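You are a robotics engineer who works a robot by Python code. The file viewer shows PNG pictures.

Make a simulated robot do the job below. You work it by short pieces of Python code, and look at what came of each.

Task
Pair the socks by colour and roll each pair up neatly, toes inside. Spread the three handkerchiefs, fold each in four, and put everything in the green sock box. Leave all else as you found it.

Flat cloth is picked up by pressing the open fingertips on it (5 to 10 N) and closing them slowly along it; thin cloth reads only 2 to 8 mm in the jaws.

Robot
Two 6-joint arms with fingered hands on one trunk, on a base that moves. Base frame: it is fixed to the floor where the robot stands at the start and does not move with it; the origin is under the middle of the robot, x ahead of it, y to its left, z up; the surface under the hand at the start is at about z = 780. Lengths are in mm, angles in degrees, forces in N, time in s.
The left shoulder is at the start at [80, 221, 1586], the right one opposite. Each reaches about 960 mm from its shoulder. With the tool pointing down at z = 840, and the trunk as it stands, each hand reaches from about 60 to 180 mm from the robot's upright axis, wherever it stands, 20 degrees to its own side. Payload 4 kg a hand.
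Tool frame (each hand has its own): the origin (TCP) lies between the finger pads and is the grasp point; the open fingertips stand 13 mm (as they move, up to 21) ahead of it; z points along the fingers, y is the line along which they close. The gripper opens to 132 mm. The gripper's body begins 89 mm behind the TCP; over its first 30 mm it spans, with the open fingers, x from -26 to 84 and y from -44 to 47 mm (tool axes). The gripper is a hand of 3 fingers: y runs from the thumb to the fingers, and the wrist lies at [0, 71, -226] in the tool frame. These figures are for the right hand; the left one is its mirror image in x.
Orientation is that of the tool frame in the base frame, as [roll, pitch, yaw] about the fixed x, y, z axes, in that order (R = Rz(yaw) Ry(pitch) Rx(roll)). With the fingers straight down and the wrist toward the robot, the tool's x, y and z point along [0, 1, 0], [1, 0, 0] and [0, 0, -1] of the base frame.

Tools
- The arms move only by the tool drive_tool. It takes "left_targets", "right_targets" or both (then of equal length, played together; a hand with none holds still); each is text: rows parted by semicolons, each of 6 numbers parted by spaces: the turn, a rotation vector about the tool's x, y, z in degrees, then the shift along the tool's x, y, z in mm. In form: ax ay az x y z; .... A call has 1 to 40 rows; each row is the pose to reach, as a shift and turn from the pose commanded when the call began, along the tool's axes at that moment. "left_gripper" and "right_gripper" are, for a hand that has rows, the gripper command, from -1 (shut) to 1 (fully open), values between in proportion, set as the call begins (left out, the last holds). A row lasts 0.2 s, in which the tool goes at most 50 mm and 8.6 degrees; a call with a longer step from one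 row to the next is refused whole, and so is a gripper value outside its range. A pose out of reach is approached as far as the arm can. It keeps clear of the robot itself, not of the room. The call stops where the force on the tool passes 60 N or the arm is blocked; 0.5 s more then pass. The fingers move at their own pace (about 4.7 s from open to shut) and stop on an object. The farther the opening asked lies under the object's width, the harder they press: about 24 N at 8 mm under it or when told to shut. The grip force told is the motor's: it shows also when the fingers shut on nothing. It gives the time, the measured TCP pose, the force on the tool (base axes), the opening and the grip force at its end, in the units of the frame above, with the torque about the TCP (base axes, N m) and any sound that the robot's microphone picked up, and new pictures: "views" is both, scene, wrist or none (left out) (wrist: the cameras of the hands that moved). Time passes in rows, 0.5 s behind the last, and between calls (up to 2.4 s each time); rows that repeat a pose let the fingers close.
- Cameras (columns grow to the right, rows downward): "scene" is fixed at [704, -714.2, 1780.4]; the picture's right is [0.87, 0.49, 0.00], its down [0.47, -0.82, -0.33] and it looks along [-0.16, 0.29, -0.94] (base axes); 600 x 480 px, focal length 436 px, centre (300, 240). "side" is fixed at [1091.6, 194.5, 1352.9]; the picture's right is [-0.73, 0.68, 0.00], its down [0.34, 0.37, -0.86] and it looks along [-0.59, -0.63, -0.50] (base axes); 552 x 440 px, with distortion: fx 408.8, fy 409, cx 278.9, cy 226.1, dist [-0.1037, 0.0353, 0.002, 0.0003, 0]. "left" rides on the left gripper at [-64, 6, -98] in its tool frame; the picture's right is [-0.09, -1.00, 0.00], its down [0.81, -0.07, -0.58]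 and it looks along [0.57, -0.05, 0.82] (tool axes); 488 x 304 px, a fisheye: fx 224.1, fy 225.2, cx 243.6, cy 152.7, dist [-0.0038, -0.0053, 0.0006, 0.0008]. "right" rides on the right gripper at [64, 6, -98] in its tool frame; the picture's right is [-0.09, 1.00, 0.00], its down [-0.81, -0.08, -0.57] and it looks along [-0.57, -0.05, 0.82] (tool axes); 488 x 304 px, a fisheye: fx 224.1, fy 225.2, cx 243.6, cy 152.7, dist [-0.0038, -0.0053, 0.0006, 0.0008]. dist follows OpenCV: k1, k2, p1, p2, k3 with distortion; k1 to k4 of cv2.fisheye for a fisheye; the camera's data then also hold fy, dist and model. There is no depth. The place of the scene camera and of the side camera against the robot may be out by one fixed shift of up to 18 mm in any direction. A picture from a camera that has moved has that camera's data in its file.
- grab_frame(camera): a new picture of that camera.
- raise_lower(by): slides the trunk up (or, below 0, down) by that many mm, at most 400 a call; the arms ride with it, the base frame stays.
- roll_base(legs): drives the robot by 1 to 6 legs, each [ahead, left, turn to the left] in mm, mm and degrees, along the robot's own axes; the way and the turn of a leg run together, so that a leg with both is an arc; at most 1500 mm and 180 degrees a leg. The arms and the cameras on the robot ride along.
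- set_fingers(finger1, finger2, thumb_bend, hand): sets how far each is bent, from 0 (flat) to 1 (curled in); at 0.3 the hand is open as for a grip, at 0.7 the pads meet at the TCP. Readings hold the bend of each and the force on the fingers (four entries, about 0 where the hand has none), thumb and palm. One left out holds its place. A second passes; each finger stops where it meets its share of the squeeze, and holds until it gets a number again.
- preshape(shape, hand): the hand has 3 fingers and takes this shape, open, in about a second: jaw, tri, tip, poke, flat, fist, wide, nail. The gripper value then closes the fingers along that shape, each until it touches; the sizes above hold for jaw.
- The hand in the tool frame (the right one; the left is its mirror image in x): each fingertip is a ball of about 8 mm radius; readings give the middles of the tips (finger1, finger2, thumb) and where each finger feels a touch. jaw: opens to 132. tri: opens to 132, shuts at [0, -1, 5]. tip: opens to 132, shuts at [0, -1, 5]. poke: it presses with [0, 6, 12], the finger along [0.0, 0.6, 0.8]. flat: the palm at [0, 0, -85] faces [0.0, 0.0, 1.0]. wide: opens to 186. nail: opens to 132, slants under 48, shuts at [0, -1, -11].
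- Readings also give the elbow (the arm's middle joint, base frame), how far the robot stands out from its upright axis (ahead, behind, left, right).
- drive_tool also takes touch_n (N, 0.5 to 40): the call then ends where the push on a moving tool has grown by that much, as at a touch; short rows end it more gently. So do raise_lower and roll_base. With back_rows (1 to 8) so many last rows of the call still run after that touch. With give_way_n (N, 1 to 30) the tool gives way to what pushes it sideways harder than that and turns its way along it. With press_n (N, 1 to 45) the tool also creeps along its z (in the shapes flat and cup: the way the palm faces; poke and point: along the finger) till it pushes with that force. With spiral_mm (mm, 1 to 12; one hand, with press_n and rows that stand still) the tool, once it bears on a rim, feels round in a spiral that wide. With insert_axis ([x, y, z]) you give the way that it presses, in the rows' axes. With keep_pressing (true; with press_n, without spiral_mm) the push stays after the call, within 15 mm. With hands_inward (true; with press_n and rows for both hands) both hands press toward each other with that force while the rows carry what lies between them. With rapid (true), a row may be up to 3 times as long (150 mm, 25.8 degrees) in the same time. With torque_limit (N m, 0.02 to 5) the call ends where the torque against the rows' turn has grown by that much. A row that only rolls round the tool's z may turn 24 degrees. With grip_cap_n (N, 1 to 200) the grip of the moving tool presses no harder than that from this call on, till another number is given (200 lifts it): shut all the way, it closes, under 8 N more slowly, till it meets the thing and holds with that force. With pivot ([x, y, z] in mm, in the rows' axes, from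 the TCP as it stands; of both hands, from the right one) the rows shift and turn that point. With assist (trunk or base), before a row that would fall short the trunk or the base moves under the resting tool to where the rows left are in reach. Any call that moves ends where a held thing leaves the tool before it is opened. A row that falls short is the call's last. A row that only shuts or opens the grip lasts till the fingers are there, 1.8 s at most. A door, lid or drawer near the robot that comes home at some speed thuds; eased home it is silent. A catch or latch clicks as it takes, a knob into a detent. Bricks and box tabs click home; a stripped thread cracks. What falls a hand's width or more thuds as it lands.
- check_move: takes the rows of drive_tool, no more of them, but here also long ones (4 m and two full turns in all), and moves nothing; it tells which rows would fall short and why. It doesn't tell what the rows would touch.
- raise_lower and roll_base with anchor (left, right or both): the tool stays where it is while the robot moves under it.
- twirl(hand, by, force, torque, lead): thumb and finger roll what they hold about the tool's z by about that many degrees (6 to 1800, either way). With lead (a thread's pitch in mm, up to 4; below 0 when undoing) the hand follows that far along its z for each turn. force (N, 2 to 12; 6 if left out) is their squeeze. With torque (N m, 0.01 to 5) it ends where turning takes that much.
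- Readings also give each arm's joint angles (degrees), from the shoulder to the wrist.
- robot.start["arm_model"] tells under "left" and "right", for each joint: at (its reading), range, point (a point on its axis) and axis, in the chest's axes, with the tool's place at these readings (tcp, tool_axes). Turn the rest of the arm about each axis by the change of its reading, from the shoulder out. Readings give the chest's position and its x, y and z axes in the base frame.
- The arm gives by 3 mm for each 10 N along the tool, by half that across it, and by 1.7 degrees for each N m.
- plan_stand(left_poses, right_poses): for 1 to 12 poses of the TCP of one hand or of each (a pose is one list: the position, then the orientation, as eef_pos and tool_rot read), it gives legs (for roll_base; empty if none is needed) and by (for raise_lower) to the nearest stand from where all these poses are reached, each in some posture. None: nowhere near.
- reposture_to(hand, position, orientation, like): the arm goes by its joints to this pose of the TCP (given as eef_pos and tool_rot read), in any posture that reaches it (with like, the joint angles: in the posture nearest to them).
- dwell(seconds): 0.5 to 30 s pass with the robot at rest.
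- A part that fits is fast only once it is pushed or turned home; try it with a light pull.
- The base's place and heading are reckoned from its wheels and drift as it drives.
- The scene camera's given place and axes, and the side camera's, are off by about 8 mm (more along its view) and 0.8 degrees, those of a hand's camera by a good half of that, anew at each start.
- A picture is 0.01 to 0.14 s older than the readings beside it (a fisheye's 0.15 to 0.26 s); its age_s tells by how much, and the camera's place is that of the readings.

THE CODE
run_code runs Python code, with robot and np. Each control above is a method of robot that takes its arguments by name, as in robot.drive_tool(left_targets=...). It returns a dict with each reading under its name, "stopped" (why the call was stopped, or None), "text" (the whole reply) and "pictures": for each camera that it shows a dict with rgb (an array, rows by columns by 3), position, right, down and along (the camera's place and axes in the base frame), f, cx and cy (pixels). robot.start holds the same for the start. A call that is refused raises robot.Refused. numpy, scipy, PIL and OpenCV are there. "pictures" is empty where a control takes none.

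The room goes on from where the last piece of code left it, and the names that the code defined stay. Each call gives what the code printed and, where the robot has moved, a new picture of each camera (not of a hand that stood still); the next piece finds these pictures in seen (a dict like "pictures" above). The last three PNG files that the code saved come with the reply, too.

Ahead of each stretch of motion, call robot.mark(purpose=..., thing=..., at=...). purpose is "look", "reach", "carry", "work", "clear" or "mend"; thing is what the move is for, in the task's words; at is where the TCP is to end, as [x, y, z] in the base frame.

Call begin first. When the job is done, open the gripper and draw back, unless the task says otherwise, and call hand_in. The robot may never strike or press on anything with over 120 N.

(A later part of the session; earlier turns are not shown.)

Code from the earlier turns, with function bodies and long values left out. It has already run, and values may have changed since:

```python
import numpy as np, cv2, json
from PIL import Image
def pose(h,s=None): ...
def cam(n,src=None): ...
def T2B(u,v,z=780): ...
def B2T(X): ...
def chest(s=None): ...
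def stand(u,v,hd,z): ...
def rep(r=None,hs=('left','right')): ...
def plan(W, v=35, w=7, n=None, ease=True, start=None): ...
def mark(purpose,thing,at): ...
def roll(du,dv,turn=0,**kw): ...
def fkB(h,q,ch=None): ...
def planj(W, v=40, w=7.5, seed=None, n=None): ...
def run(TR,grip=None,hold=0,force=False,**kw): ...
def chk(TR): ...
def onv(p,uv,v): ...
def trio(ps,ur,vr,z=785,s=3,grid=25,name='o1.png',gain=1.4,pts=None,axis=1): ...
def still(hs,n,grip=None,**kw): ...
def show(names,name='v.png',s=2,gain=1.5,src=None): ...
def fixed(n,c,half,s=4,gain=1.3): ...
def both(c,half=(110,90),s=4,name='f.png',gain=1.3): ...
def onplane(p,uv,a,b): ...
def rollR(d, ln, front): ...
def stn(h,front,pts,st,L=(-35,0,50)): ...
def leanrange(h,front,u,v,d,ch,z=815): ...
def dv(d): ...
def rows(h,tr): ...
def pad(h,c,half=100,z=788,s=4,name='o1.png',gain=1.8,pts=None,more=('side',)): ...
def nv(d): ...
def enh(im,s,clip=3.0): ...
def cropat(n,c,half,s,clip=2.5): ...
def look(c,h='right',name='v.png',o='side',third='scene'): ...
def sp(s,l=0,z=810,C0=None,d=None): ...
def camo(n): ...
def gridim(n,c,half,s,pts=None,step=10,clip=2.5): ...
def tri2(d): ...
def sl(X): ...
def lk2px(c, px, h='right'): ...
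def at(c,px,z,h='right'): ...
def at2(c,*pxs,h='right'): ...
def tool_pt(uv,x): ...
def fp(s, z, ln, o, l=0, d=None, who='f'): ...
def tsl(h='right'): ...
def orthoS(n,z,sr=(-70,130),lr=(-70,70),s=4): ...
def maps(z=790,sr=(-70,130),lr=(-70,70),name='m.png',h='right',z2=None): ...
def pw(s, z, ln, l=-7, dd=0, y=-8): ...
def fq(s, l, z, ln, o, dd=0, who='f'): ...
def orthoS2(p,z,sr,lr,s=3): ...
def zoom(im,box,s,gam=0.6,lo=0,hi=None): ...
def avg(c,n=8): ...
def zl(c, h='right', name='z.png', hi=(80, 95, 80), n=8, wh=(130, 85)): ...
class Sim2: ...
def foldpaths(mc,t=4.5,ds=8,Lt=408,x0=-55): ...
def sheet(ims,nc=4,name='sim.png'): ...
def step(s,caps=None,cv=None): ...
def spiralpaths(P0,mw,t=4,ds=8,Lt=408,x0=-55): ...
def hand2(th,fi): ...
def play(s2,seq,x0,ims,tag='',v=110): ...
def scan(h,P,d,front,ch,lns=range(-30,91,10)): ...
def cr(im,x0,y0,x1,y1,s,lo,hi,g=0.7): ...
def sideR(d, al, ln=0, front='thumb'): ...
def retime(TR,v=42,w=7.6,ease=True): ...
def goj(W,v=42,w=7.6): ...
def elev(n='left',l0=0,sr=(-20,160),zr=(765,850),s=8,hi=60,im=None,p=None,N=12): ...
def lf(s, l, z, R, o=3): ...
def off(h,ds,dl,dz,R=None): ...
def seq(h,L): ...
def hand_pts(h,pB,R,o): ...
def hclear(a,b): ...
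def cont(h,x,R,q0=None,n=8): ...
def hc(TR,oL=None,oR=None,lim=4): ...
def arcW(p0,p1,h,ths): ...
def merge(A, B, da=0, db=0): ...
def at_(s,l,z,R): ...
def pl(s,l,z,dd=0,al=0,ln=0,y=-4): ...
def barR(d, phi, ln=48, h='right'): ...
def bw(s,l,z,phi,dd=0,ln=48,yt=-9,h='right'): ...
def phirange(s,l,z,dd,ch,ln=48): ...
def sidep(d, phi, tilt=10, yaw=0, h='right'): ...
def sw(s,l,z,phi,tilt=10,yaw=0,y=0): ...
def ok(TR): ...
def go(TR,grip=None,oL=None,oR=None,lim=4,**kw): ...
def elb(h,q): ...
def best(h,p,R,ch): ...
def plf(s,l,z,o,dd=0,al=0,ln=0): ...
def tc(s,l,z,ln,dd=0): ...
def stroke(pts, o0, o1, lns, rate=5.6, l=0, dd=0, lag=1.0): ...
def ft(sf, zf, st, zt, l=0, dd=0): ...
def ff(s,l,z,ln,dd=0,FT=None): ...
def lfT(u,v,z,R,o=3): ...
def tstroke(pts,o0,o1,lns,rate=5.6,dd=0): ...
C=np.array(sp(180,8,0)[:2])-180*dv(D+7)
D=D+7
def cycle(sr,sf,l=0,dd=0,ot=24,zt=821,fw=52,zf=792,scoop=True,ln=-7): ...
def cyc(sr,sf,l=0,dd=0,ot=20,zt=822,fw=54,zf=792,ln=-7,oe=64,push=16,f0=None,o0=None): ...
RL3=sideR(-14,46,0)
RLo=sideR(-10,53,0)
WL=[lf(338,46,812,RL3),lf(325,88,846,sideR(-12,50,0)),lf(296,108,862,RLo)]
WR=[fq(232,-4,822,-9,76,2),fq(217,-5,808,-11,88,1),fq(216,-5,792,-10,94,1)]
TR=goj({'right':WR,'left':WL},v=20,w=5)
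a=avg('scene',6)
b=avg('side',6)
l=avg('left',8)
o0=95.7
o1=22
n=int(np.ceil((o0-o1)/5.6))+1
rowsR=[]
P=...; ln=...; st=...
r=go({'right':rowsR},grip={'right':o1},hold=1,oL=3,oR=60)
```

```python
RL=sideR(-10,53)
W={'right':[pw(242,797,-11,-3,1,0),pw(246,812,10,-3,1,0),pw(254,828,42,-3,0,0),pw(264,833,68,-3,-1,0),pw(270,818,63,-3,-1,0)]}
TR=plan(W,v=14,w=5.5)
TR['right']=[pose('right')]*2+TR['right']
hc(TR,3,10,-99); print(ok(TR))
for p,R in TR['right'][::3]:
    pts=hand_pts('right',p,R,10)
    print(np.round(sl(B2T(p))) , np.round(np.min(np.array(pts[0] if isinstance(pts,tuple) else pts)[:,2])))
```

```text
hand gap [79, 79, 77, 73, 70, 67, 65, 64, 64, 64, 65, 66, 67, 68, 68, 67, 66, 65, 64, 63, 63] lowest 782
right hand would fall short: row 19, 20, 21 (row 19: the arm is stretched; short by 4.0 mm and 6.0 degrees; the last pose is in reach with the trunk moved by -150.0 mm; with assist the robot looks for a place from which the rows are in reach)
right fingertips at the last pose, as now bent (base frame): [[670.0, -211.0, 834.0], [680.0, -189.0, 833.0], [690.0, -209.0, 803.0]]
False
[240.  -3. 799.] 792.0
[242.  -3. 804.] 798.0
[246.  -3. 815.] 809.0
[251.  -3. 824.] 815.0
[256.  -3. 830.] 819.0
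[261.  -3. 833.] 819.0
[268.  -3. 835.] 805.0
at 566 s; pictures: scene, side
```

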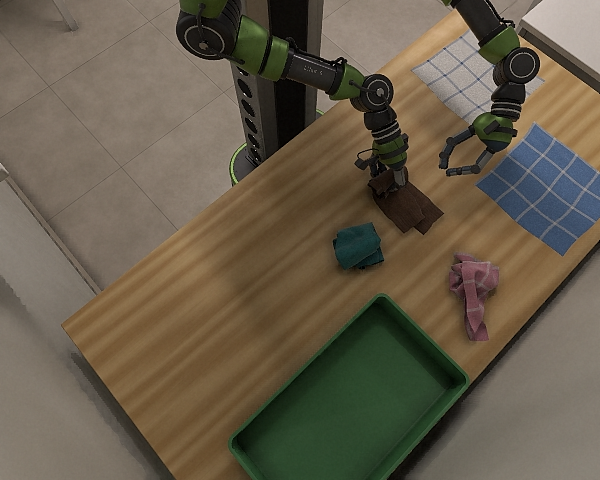

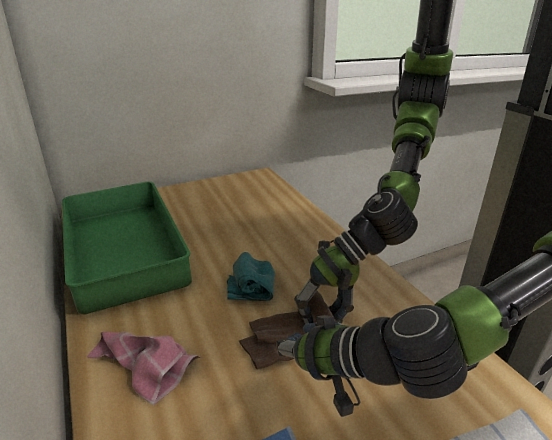

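```python
for z in (1500,1480,1460,1440):
    ch=stand(304,93,0,z)
    print('z',z)
    for nm,h,(P,R) in [('flip1','right',pw(270,818,66,-3,-1,0)),('flip2','right',pw(320,818,66,-3,-1,0)),('wd','right',pw(370,840,40,-3,-1,0)),('clamp','right',pw(270,797,-14,-3,1,0)),('pin','left',lf(285,38,820,RL)),('pin2','left',lf(335,38,820,RL))]:
        print(' ',nm,best(h,T2B(*P),R,ch))
```

```text
z 1500
  flip1 (np.float64(-221.21277211915896), array([ -9.93960632,  37.13389754,  15.53005303,   9.46807446,
       -77.09032254, 197.82264137]))
  flip2 (np.float64(-251.55844410252527), array([ -8.11484807,  42.2509333 ,  10.        ,   8.4094441 ,
       -75.92113187, 196.56461034]))
  wd (np.float64(13.575812094817593), array([-9.59953781e+00,  2.78150791e+01,  4.71183595e+01,  8.82965731e-02,
       -7.50358822e+01, -1.58424188e+02]))
  clamp (np.float64(23.415963491826574), array([ -35.37825031,  -15.52161531,   90.3577534 ,  -53.80748889,
        -45.39151243, -105.29893848]))
  pin (np.float64(15.004137064636438), array([-15.9653007 ,  -1.03426204,  70.21794151,  71.2838222 ,
       -34.8703484 , 156.99586294]))
  pin2 (np.float64(18.04205926280656), array([-15.3248575 ,   7.35085465,  60.19835521,  73.53939577,
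       -34.94444602, 153.95794074]))
z 1480
  flip1 (np.float64(-0.9296639968779346), array([  -9.93681831,   41.32308046,    9.070336  ,    9.81218258,
        -74.91020752, -162.66936127]))
  flip2 (np.float64(-239.6030633973381), array([ -8.11309384,  43.36246748,  10.        ,   8.52541224,
       -77.40258371, 196.6163777 ]))
  wd (np.float64(13.579445096669644), array([-9.59636023e+00,  2.62047254e+01,  5.32657557e+01,  8.68238650e-02,
       -7.95720513e+01, -1.58420555e+02]))
  clamp (np.float64(24.715249445270917), array([ -35.36859803,  -16.56497142,   94.72558756,  -51.29025602,
        -47.40763972, -108.95130155]))
  pin (np.float64(8.894246730910197), array([-15.96838449,  -2.51373205,  75.50563026,  66.31196329,
       -36.24632848, 163.10575327]))
  pin2 (np.float64(11.252311318301508), array([-15.31583768,   5.5842533 ,  66.16763793,  68.02485481,
       -36.33583288, 160.74768868]))
z 1460
  flip1 (np.float64(11.63052880557052), array([  -9.9343321 ,   30.98960877,   33.15398454,    9.50231331,
        -88.60726546, -160.36947119]))
  flip2 (np.float64(-225.35170990227402), array([ -8.11519498,  47.38165757,   3.98735171,   8.68471341,
       -75.95417575, 196.19539346]))
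  wd (np.float64(13.582332115319446), array([-9.59324183e+00,  2.50915121e+01,  5.84774739e+01,  8.59255606e-02,
       -8.36697148e+01, -1.58417668e+02]))
  clamp (np.float64(25.813332818168494), array([ -35.38552473,  -17.4426928 ,   98.89676656,  -49.07454864,
        -49.53480018, -112.31628119]))
  pin (np.float64(3.4415336997350323), array([-15.97127821,  -3.72968159,  80.36884349,  61.95833972,
       -37.83608374, 168.5584663 ]))
  pin2 (np.float64(5.346624756421306), array([-15.32384025,   4.19866761,  71.46094259,  63.31385342,
       -37.94052271, 166.65337524]))
z 1440
  flip1 (np.float64(12.659820599952695), array([  -9.9311003 ,   27.61007581,   42.7800317 ,    9.53164417,
        -94.76877624, -159.3401794 ]))
  flip2 (np.float64(-209.77718789692963), array([ -8.09779852,  52.09032863,  -3.28652416,   8.93831036,
       -72.40211641, 195.80379446]))
  wd (np.float64(13.584729426639456), array([-9.59015674e+00,  2.43392107e+01,  6.30411710e+01,  8.54564698e-02,
       -8.74804133e+01, -1.58415271e+02]))
  clamp (np.float64(26.668462130330266), array([ -35.36867671,  -18.13690935,  102.8537174 ,  -47.0311038 ,
        -51.69372242, -115.50258607]))
  pin (np.float64(-1.4553858808201312), array([-15.97418763,  -4.7159148 ,  84.88711492,  58.13638704,
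       -39.59826251, 173.45538588]))
  pin2 (np.float64(0.1332566335050842), array([-15.32843801,   3.09457602,  76.29126204,  59.25150139,
       -39.72643083, 171.86674337]))
at 566 s; pictures: none, as the robot has not moved
```

```python
ch=chest()
for s in (230,210,190,170,150):
    print('s',s)
    for nm,h,(P,R) in [('flip','right',pw(s,818,66,-3,-1,0)),('top','right',pw(s+8,835,72,-3,-1,0)),('wd','right',pw(s+60,835,50,-3,-1,0)),('clamp','right',pw(s,797,-14,-3,1,0)),('pin','left',lf(s+15,38,820,RL)),('obs','left',lf(s+15,100,860,RL))]:
        m,q=best(h,T2B(*P),R,ch); print(' ',nm,round(m),np.round(q))
```

```text
s 230
  flip -214 [-12.  32.  19.  10. -76. 199.]
  top -232 [-11.  35.  14.  11. -79. 197.]
  wd 14 [ -11.   24.   44.    4.  -77. -158.]
  clamp 28 [-43. -17.  87. -59. -48. -94.]
  pin 14 [-16.  -5.  69.  78. -33. 149.]
  obs 12 [ -4.  -8.  80.  69. -46. 155.]
s 210
  flip 10 [ -13.   31.   20.   11.  -75. -161.]
  top -219 [-12.  33.  17.  12. -80. 198.]
  wd 15 [ -12.   20.   51.    4.  -80. -157.]
  clamp 32 [-47. -19.  88. -60. -51. -91.]
  pin 13 [-17.  -8.  72.  78. -33. 149.]
  obs 13 [ -4. -11.  83.  69. -46. 155.]
s 190
  flip 13 [ -14.   23.   34.   11.  -81. -159.]
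  top -203 [-13.  37.   5.  13. -73. 197.]
  wd 16 [ -13.   16.   56.    4.  -81. -156.]
  clamp 36 [-51. -20.  89. -60. -55. -88.]
  pin 15 [-17. -11.  75.  79. -32. 149.]
  obs 13 [ -3. -14.  85.  69. -46. 154.]
s 170
  flip 15 [ -15.   18.   42.   12.  -83. -157.]
  top 13 [ -14.   25.   30.   13.  -84. -159.]
  wd 17 [ -14.   12.   61.    5.  -83. -155.]
  clamp 39 [-56. -21.  90. -60. -59. -85.]
  pin 17 [-18. -14.  77.  79. -32. 148.]
  obs 13 [ -3. -17.  87.  70. -47. 153.]
s 150
  flip 16 [ -16.   14.   48.   12.  -85. -156.]
  top 14 [ -15.   19.   39.   14.  -88. -158.]
  wd 19 [ -16.    9.   66.    5.  -84. -153.]
  clamp 43 [-62. -22.  91. -60. -63. -82.]
  pin 19 [-18. -16.  80.  81. -31. 147.]
  obs 13 [ -2. -20.  90.  70. -47. 152.]
at 566 s; pictures: none, as the robot has not moved
```

```python
W={'right':[pw(240,798,-11,-3,1,0),pw(226,812,10,-3,1,0),pw(200,828,42,-3,0,0),pw(172,834,70,-3,-1,0),pw(168,818,63,-3,-1,0)],
   'left':[lf(294,108,861,RL),lf(275,106,860,RL),lf(235,102,858,RL),lf(200,100,856,RL),lf(185,98,854,RL)]}
TR=plan(W,v=14,w=5.5)
TR={h:[pose(h)]*3+t for h,t in TR.items()}
mark('work','brown sock pair',W['right'][-1][0])
r=go(TR,grip={'right':0},oL=3,oR=10); rep(r,['right','left']); print(tsl('right'))
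Image.fromarray(elev('left',20,(110,330),(765,860),7,hi=130)).save('c.png')
```

```text
hand gap [79, 79, 79, 77, 74, 71, 67, 64, 63, 62, 62, 63, 63, 64, 65, 63, 62, 61, 60, 59, 58, 55, 53] lowest 782
sim right 23 rows, err 0.3 margins [ 67.  50.  39. 105.  28.  14.] end [ -16.   14.   49.   10.  -84. -156.]
sim left 23 rows, err 0.1 margins [103.  50.  61.  93.  69.  17.] end [ -3. -16.  86.  71. -46. 152.]
arm clearance 102
  > left joints allow a turn about the tool's z of: [120.0, -10.0]
  > right joints allow a turn about the tool's z of: [40.0, -10.0]
right T [616.7  18.9 819.8] yaw 168 z [-0.87  0.18 -0.45] F [-0.4 -1.4 -1.2] open 16.5 grip 24.0 tips [[11.9, 16.3, 5.6], [-11.8, 15.0, 5.1], [0.3, -9.4, 0.1]] ff [0.0, 0.0, 0.0, 0.1, 0.0, 0.0] q [ -16.   14.   50.   10.  -84. -156.]
left T [658.3 110.4 866.1] yaw 170 z [-0.14 -0.79 -0.6 ] F [ 2.1  1.8 -0.7] open 3.3 grip 0.0 tips [[-12.0, 9.9, 4.7], [11.9, 10.5, 4.7], [-0.1, -11.3, 3.4]] ff [0.0, 0.0, 0.1, 0.1, 0.1, 0.0] q [ -3. -17.  86.  71. -46. 151.]
t 571.1 chest [ 304.   93. 1527.] [313.9, 3.7, -16.9]
[array([159. , -15. , 831.8]), array([160.3,   8.6, 830.9]), array([175.7,  -3.6, 811.4])]
at 571 s; pictures: scene, right, left, side, c.png
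```

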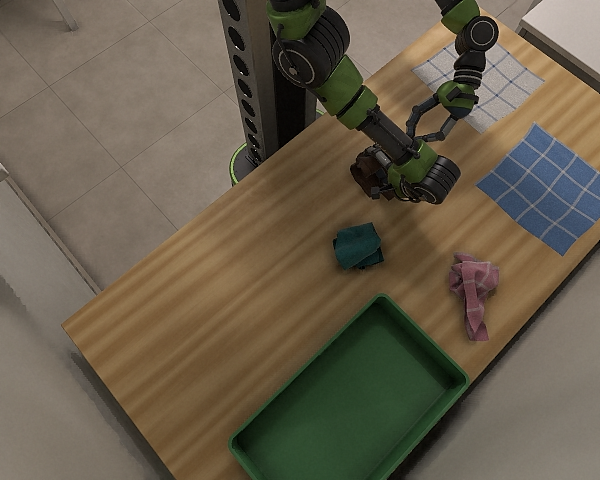

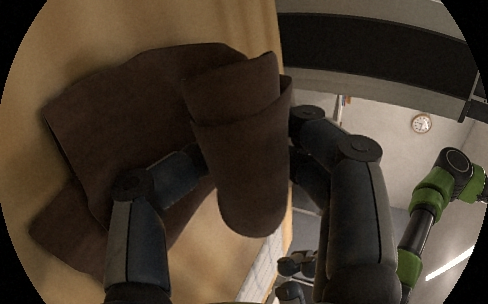

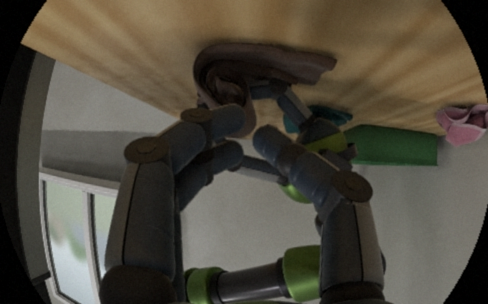

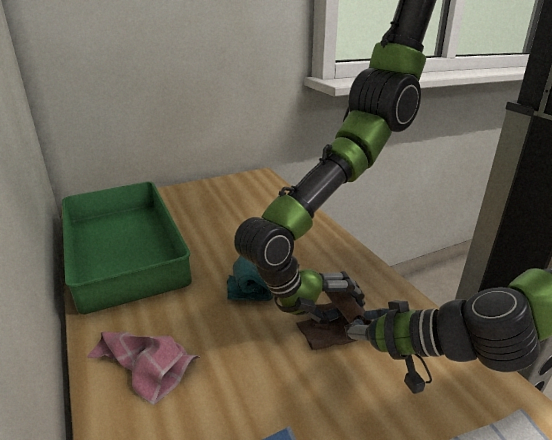

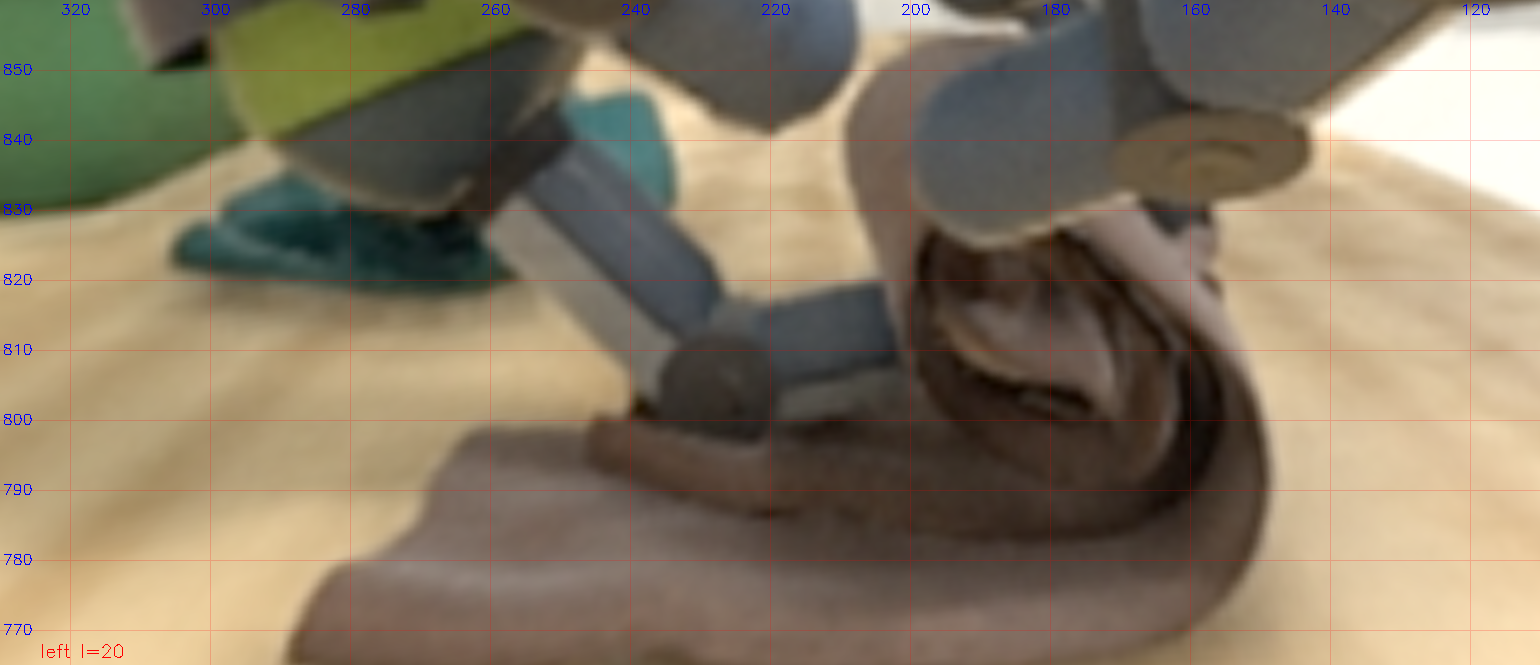

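```python
pl=cam('left'); print(sl(B2T(pl['position'])))
l=avg('left',10)
Image.fromarray(np.vstack([elev('left',48,(120,320),(770,850),6,hi=130,im=l)])).save('c.png')
maps(783,(110,330),(-90,90),'m.png','left',830)
```

```text
[186.8 212.  874.2]
at 571 s; pictures: c.png, m.png
```

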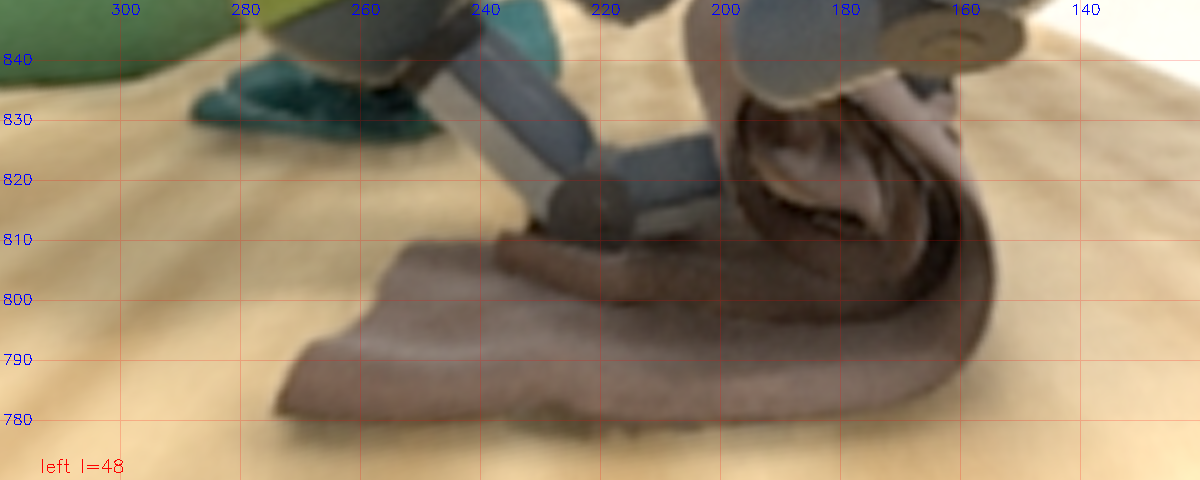

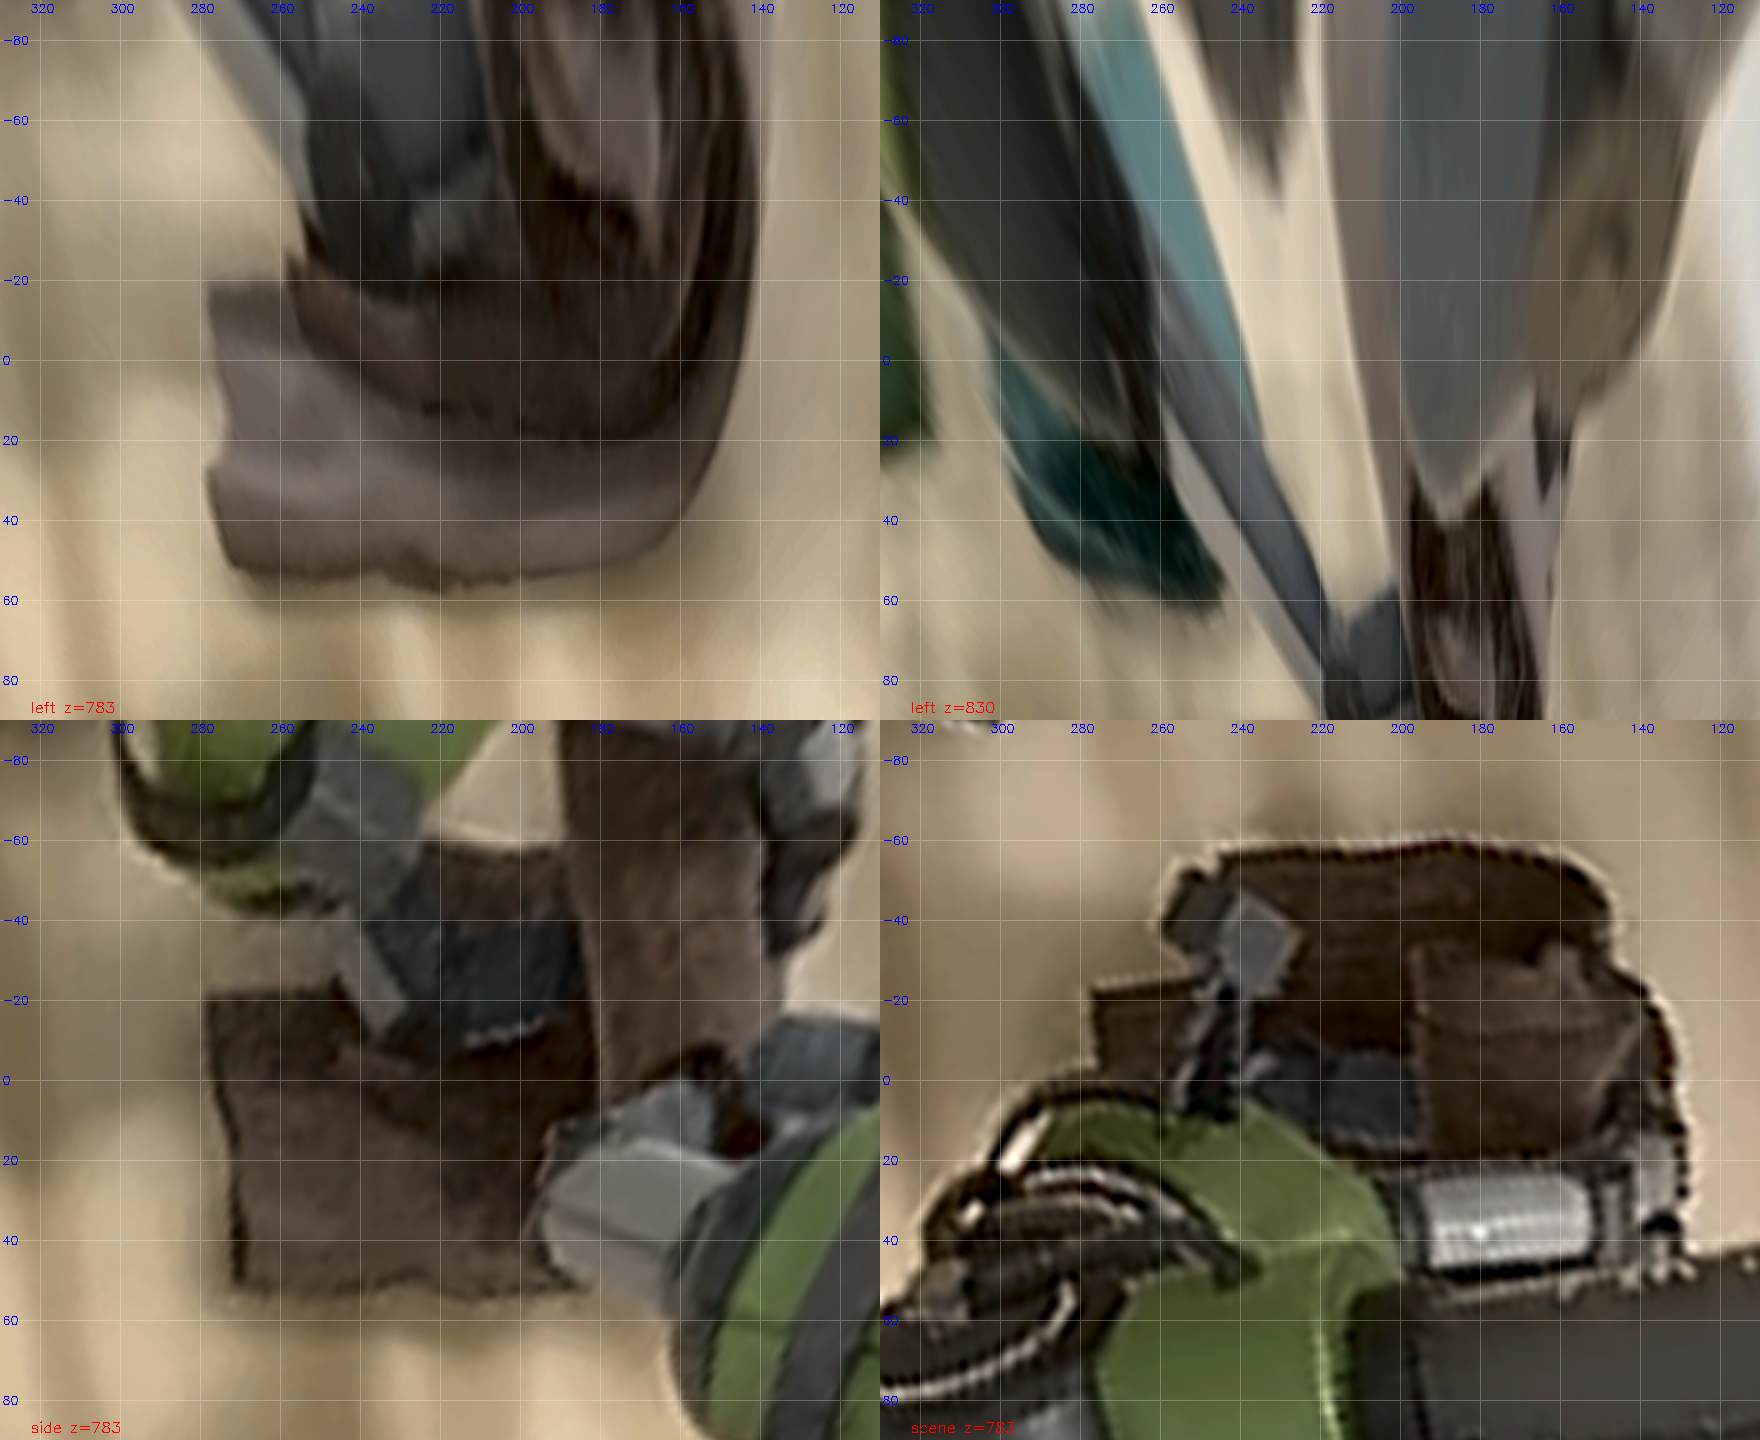

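```python
o0=16.5; o1=62; n=9
# left: 4 rows approach, then press
TL=plan({'left':[lf(183,58,850,RL),lf(183,45,836,RL),lf(184,40,826,RL),lf(185,37,821,RL)]},n=15)['left']
TA={'left':TL[:6],'right':[pose('right')]*6}
hc(TA,3,16,-99)
pts=[(175.7+0.4*i,-3.6-0.3*i,811.4-0.5*i) for i in range(1,n+1)]
TRr=tstroke(pts,8,o1,[63-0.7*i for i in range(1,n+1)],dd=-1)
TB={'left':TL[6:],'right':TRr}
for i in range(n):
    o=min(o1,8+5.6*(i+1)); a=hand_pts('left',*TB['left'][i],3); b=hand_pts('right',*TB['right'][i],o); print(round(hclear(a,b)),round((b[0][:,2]-b[1]).min()),end='; ')
print([np.round(sl(B2T(p+R@np.array([-12,9.5,4.5])))) for p,R in TL])
```

```text
hand gap [51, 45, 39, 33, 28, 23] lowest 781
20 789; 16 790; 14 792; 14 793; 16 794; 18 795; 21 797; 24 797; 23 797; [array([185.,  95., 854.]), array([185.,  89., 854.]), array([184.,  83., 853.]), array([184.,  77., 853.]), array([184.,  72., 852.]), array([183.,  67., 852.]), array([183.,  62., 851.]), array([183.,  57., 850.]), array([183.,  53., 847.]), array([183.,  49., 842.]), array([183.,  46., 837.]), array([183.,  43., 832.]), array([184.,  41., 827.]), array([184.,  38., 823.]), array([185.,  37., 821.])]
at 571 s; pictures: none, as the robot has not moved
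```

```python
mark('work','brown sock pair',B2T(TL[-1][0]))
r=go({'left':TL[:6]},oL=3,oR=16)
r=go(TB,grip={'right':o1},oL=3,oR=40,lim=-5); rep(r,['right','left']); print(tsl('right'),tsl('left'))
Image.fromarray(elev('left',30,(110,330),(765,860),7,hi=130)).save('c.png')
```

```text
hand gap [51, 45, 39, 33, 28, 23] lowest 781
sim left 6 rows, err 0.1 margins [96. 49. 61. 92. 70. 18.] end [-11. -17.  86.  72. -39. 154.]
arm clearance 72
hand gap [21, 18, 17, 16, 17, 18, 19, 20, 19] lowest 783
sim left 9 rows, err 0.1 margins [89. 49. 61. 85. 77. 17.] end [-18. -14.  78.  79. -31. 149.]
sim right 9 rows, err 0.2 margins [ 90.  71.  51. 154.  27.  17.] end [ -17.    5.   68.    8.  -88. -152.]
arm clearance 45
  > left joints allow a turn about the tool's z of: [340.0, -10.0]
  > right joints allow a turn about the tool's z of: [80.0, -20.0]
right T [606.4  17.9 839.9] yaw 168 z [-0.81  0.18 -0.55] F [-0.2 -1.3 -1.7] open 62.4 grip 0.1 tips [[11.7, 38.8, 4.7], [-11.8, 39.7, 5.7], [0.2, -39.9, 3.2]] ff [0.0, 0.0, 0.0, 0.0, 0.1, 0.0] q [ -17.    5.   69.    8.  -88. -152.]
left T [646.4  50.2 833. ] yaw 170 z [-0.14 -0.78 -0.6 ] F [ 1.7  2.4 -0.4] open 3.3 grip 0.1 tips [[-12.0, 9.9, 4.7], [11.9, 10.5, 4.7], [-0.1, -11.3, 3.4]] ff [0.1, 0.0, 0.1, 0.0, 0.1, 0.1] q [-18. -14.  78.  78. -31. 149.]
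t 575.1 chest [ 304.   93. 1527.] [313.9, 3.7, -16.9]
[array([136. , -17.3, 869.6]), array([135.2,   6.2, 869.8]), array([181. ,  -6.9, 804.9])] [array([184.7,  36.4, 820.7]), array([184.4,  21.9, 839.7]), array([206. ,  30.6, 830.8])]
at 576 s; pictures: scene, right, left, side, c.png
```

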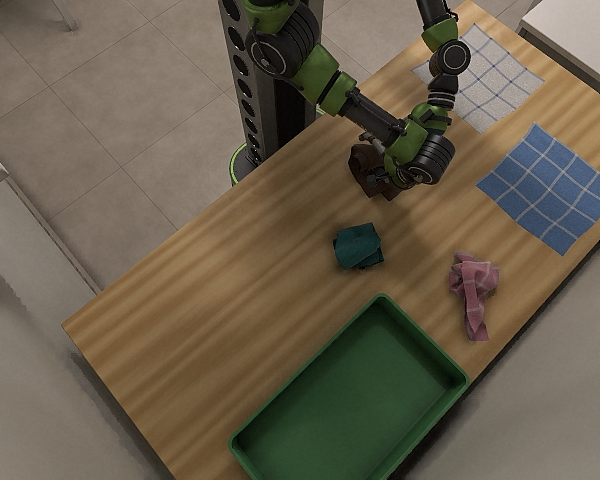

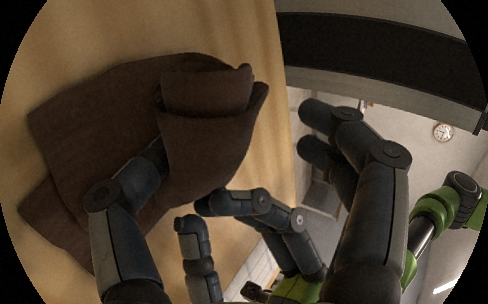

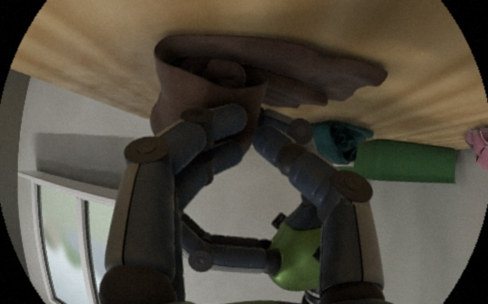

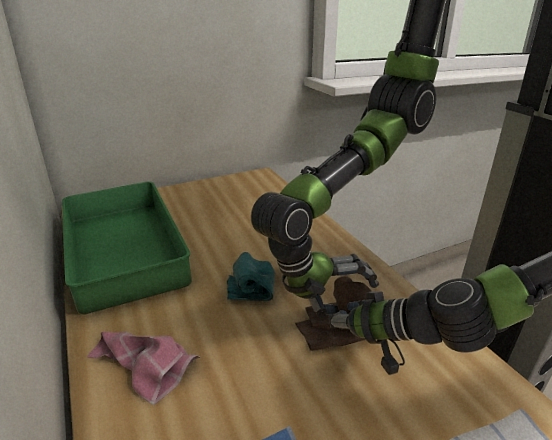

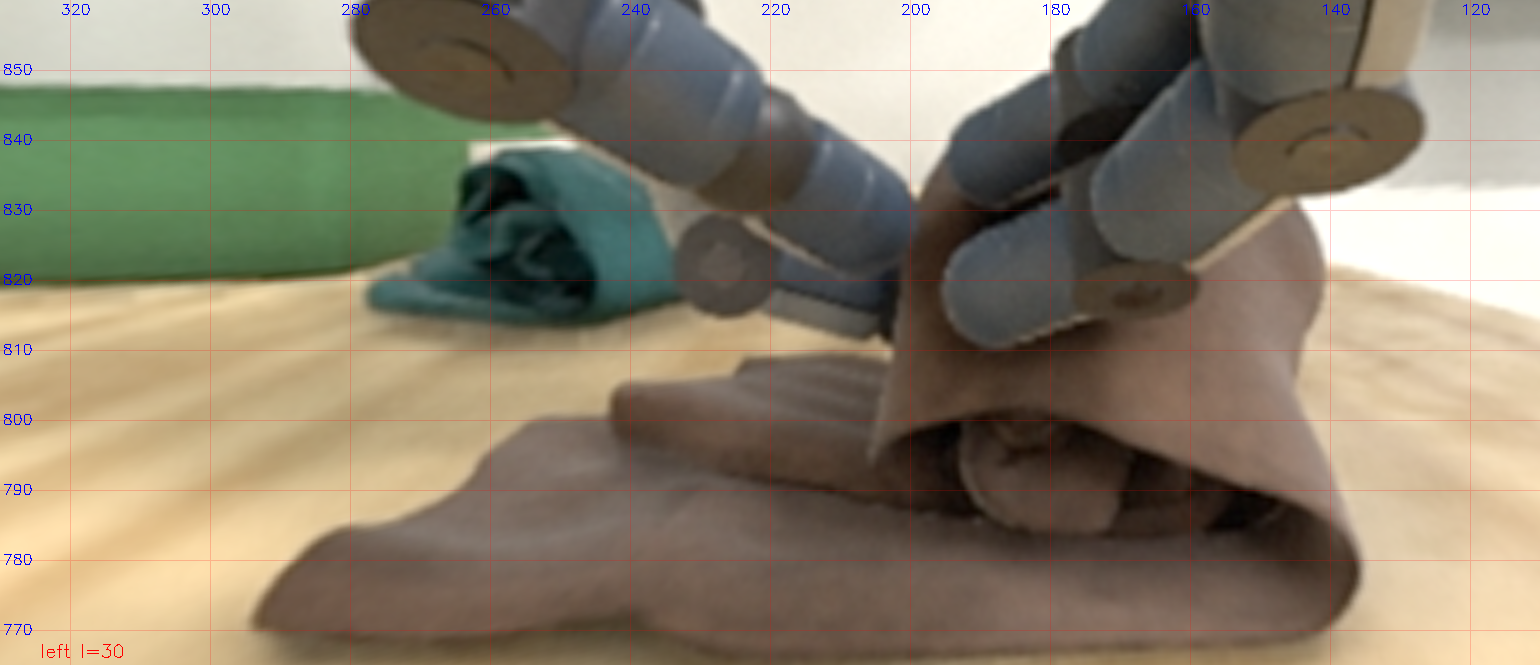

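```python
pts=[(185,-7,805),(192,-7,805),(200,-7,805),(208,-8,806),(214,-8,807),(219,-8,808),(222,-9,808),(224,-9,808),(225,-9,808),(226,-9,808),(226,-9,808),(226,-9,808),(226,-9,808),(226,-9,807)]
lns=[55,53,50,46,41,35,28,21,14,8,2,-3,-7,-9]
TRr=tstroke(pts,62.4,92,lns,dd=-1)
mark('reach','brown sock pair',B2T(TRr[-1][0]))
r=go({'right':TRr},grip={'right':92},oL=3,oR=88); rep(r,['right','left']); print(tsl('right'),tsl('left'))
Image.fromarray(elev('left',30,(110,330),(765,860),7,hi=130)).save('c.png')
```

```text
hand gap [27, 26, 26, 26, 25, 25, 27, 28, 28, 28, 27, 27, 26, 26] lowest 780
sim right 14 rows, err 0.2 margins [ 56.  45.  51. 111.  27.  20.] end [-51. -21.  92. -53. -57. -92.]
arm clearance 45
  > right joints allow a turn about the tool's z of: [290.0, -40.0]
right T [616.9  14.2 802.8] yaw 168 z [ 0.15 -0.03 -0.99] F [0.9 0.9 0.6] open 92.4 grip 0.0 tips [[12.2, 54.9, 4.8], [-12.1, 54.3, 5.4], [-0.1, -55.1, 3.6]] ff [0.0, 0.0, 0.0, 0.0, 0.0, 0.0] q [-51. -21.  92. -53. -57. -92.]
left T [646.3  50.1 833.1] yaw 170 z [-0.14 -0.78 -0.6 ] F [ 1.8  2.1 -0.6] open 3.3 grip 0.1 tips [[-12.0, 9.9, 4.7], [11.9, 10.5, 4.7], [-0.1, -11.3, 3.4]] ff [0.1, 0.0, 0.1, 0.1, 0.0, 0.0] q [-18. -14.  78.  78. -31. 149.]
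t 579.1 chest [ 303.   93. 1527.] [313.9, 3.7, -16.9]
[array([119. , -19.2, 789.6]), array([120. ,   5.1, 789.2]), array([227.7,  -8.6, 807.7])] [array([184.6,  36.3, 820.8]), array([184.3,  21.9, 839.8]), array([205.9,  30.6, 830.9])]
at 579 s; pictures: scene, right, side, c.png
```

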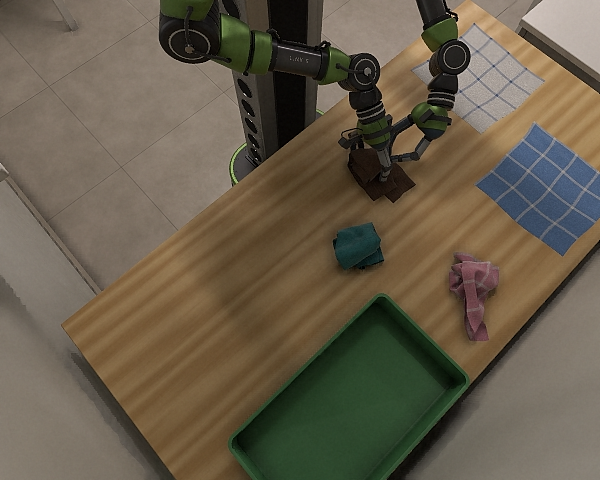

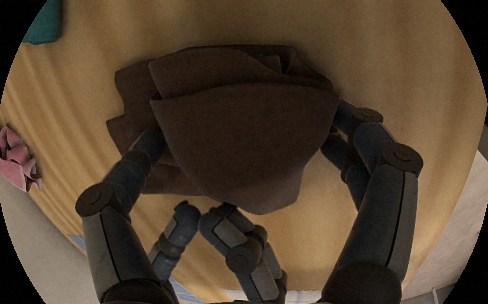

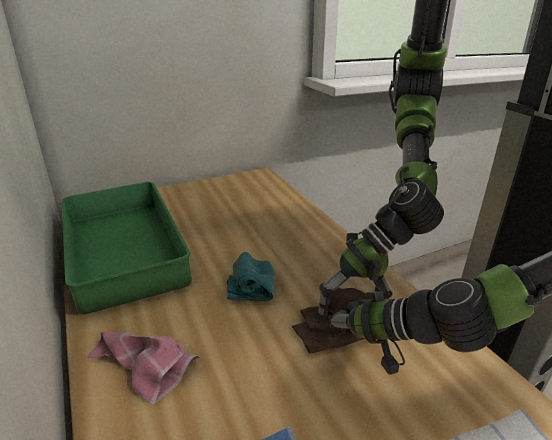

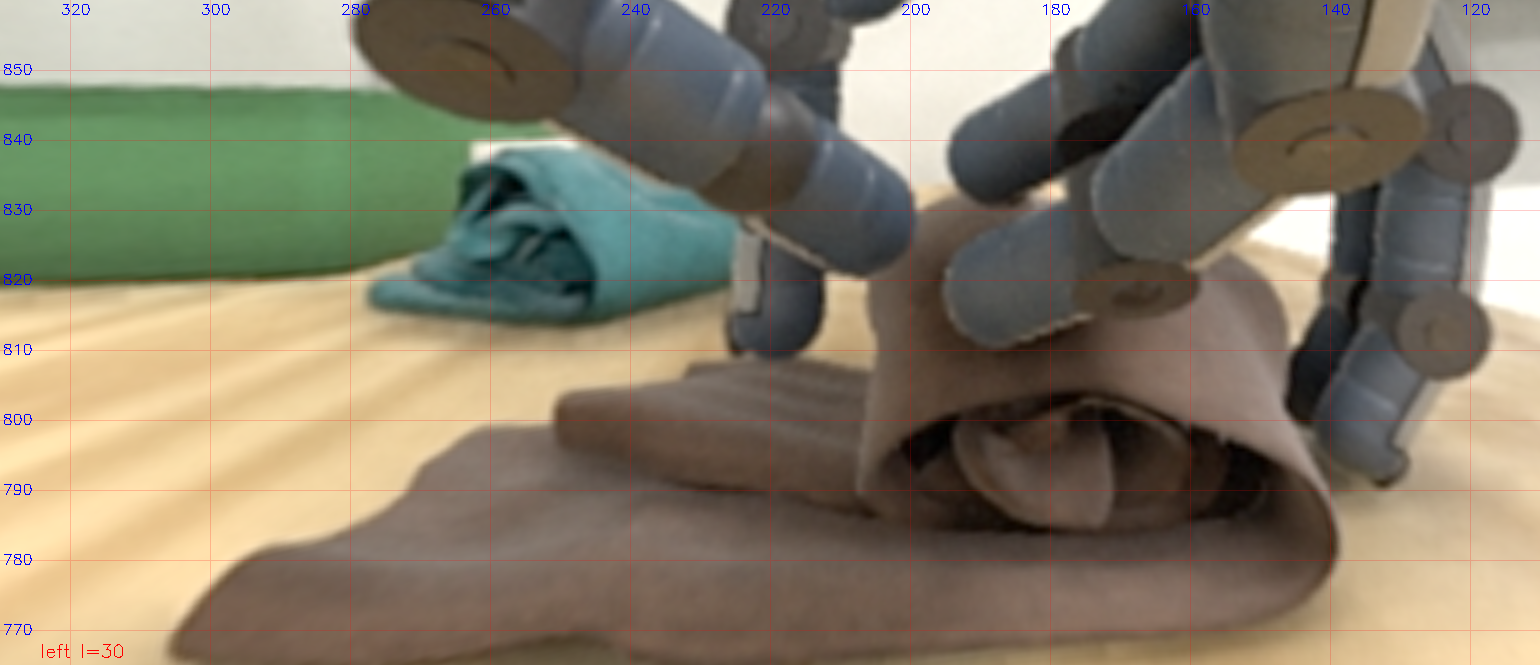

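```python
o0=92.4; o1=20; n=int(np.ceil((o0-o1)/5.6))+1
rowsR=[]
for i in range(1,n+1):
    o=max(o1,o0-5.6*i); f=(o0-o)/(o0-o1)
    st=227.7-22*min(1,f*1.6); zt=807.7-8*min(1,f*3); zf=789.5
    sf=st-np.sqrt((o+16)**2-(zt-zf)**2)
    (P,R),oo,ln=ft(sf,zf,st,zt,-8,-1); rowsR.append((T2B(*P),R))
print(n,ln,sf,st)
TL=[pose('left')]*6+plan({'left':[lf(187,50,838,RL),lf(188,80,852,RL)]},n=n-6)['left']
mark('work','brown sock pair',P)
r=go({'right':rowsR,'left':TL},grip={'right':o1},hold=1,oL=3,oR=55); rep(r,['right']); print(tsl('right'))
Image.fromarray(elev('left',20,(110,330),(765,860),7,hi=130)).save('c.png')
```

```text
14 -16.45924962826029 171.17522628604206 205.7
hand gap [20, 20, 21, 21, 21, 21, 23, 27, 29, 30, 32, 36, 41, 44] lowest 774
sim right 14 rows, err 0.2 margins [ 53.  45.  56. 100.  57.  77.] end [-54. -20.  88. -64. -58. -82.]
sim left 14 rows, err 0.2 margins [89. 50. 62. 86. 73. 18.] end [ -8. -16.  85.  71. -42. 153.]
arm clearance 48
  > left joints allow a turn about the tool's z of: [130.0, -10.0]
  > right joints allow a turn about the tool's z of: [290.0, -40.0]
right T [630.3  11.8 799.2] yaw 168 z [ 0.28 -0.06 -0.96] F [-1.3  0.2  2.3] open 18.5 grip 0.7 tips [[11.6, 17.5, 6.3], [-12.0, 17.7, 4.9], [-0.6, -18.2, 4.6]] ff [0.1, 0.0, 0.1, 0.0, 0.0, 0.0] q [-55. -20.  88. -64. -58. -82.]
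t 582.2 chest [ 302.   93. 1527.] [313.9, 3.7, -16.9]
[array([171.1, -19. , 788.2]), array([170.8,   4.6, 789.5]), array([205. ,  -7.3, 800. ])]
at 582 s; pictures: scene, right, left, side, c.png
```

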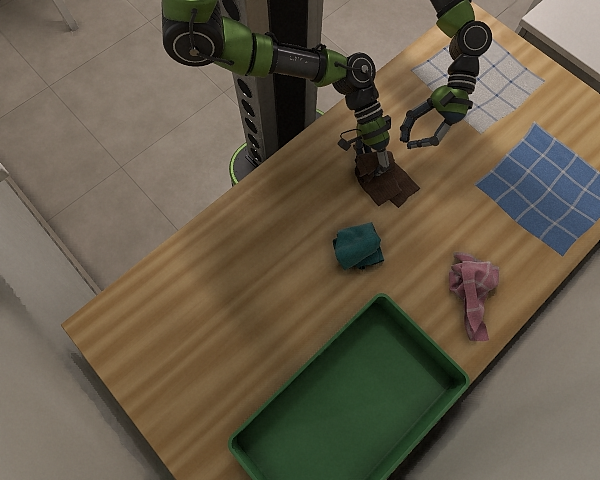

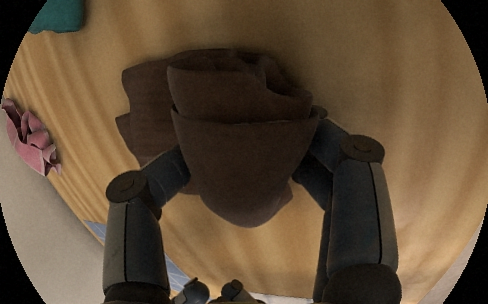

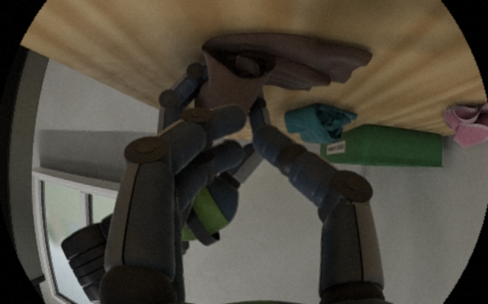

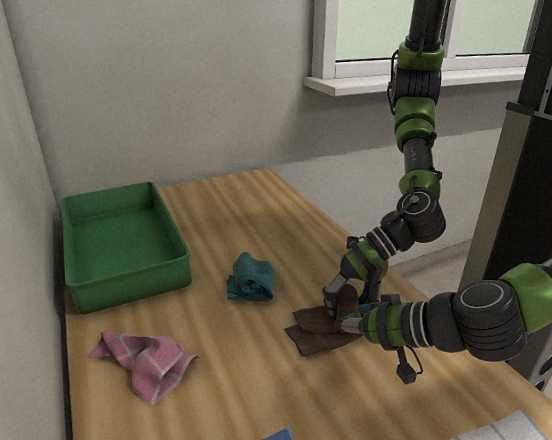

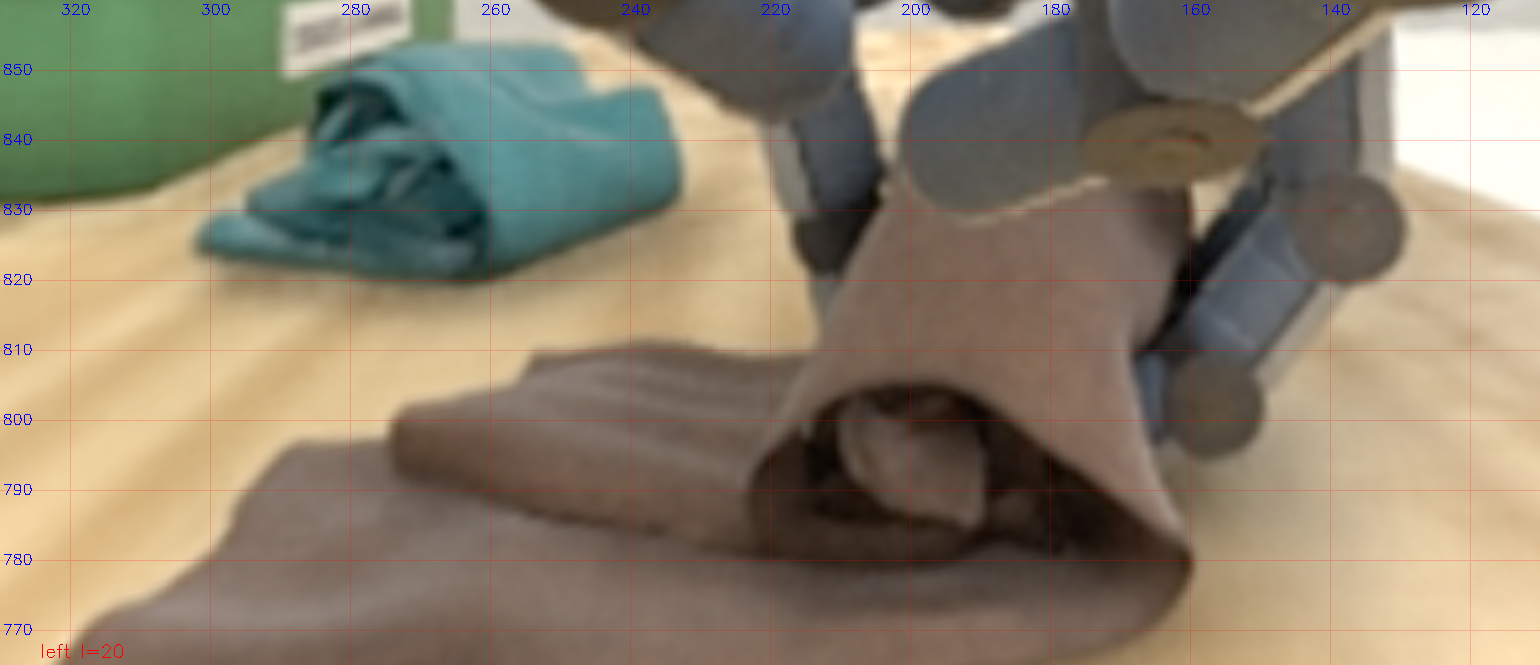

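```python
W={'right':[pw(189,798,-13,-8,-1,0),pw(186,811,10,-8,-1,0),pw(180,826,42,-8,-1,0),pw(174,833,70,-8,-1,0),pw(174,818,63,-8,-1,0)],
   'left':[lf(188,81,852,RL),lf(188,82,852,RL),lf(188,82,853,RL),lf(189,80,854,RL),lf(190,78,854,RL)]}
TR=plan(W,v=14,w=5.5)
TR={h:[pose(h)]*3+t for h,t in TR.items()}
mark('work','brown sock pair',W['right'][-1][0])
r=go(TR,grip={'right':0},oL=3,oR=14); rep(r,['right','left']); print(tsl('right'))
Image.fromarray(elev('left',35,(110,330),(765,860),7,hi=130)).save('c.png')
```

```text
hand gap [44, 44, 44, 45, 47, 49, 50, 52, 50, 49, 48, 48, 47, 47, 46, 45, 45, 44, 43, 43, 42, 41, 39] lowest 781
sim right 23 rows, err 0.3 margins [ 53.  46.  37. 100.  28.  14.] end [ -15.   15.   48.   10.  -84. -157.]
sim left 23 rows, err 0.3 margins [99. 50. 61. 93. 72. 18.] end [ -8. -16.  86.  71. -42. 154.]
arm clearance 87
  > left joints allow a turn about the tool's z of: [130.0, -10.0]
  > right joints allow a turn about the tool's z of: [40.0, -10.0]
right T [623.6  12.8 819.1] yaw 168 z [-0.87  0.19 -0.46] F [-0.9 -0.5 -0.9] open 16.5 grip 23.9 tips [[11.4, 15.4, 5.0], [-12.0, 16.4, 6.0], [0.3, -8.2, 0.1]] ff [0.0, 0.0, 0.0, 0.0, 0.0, 0.0] q [ -15.   14.   49.   10.  -84. -156.]
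left T [659.2  90.8 866.1] yaw 170 z [-0.14 -0.79 -0.6 ] F [ 1.7  1.9 -1. ] open 3.3 grip 0.0 tips [[-12.0, 9.9, 4.7], [11.9, 10.5, 4.7], [-0.1, -11.3, 3.4]] ff [0.1, 0.0, 0.0, 0.1, 0.0, 0.1] q [ -8. -16.  86.  71. -43. 154.]
t 587.7 chest [ 304.   93. 1527.] [313.9, 3.7, -16.9]
[array([167.8, -19.1, 830.5]), array([166.9,   4.3, 831. ]), array([183.1,  -8.3, 811.8])]
at 588 s; pictures: scene, right, side, c.png
```

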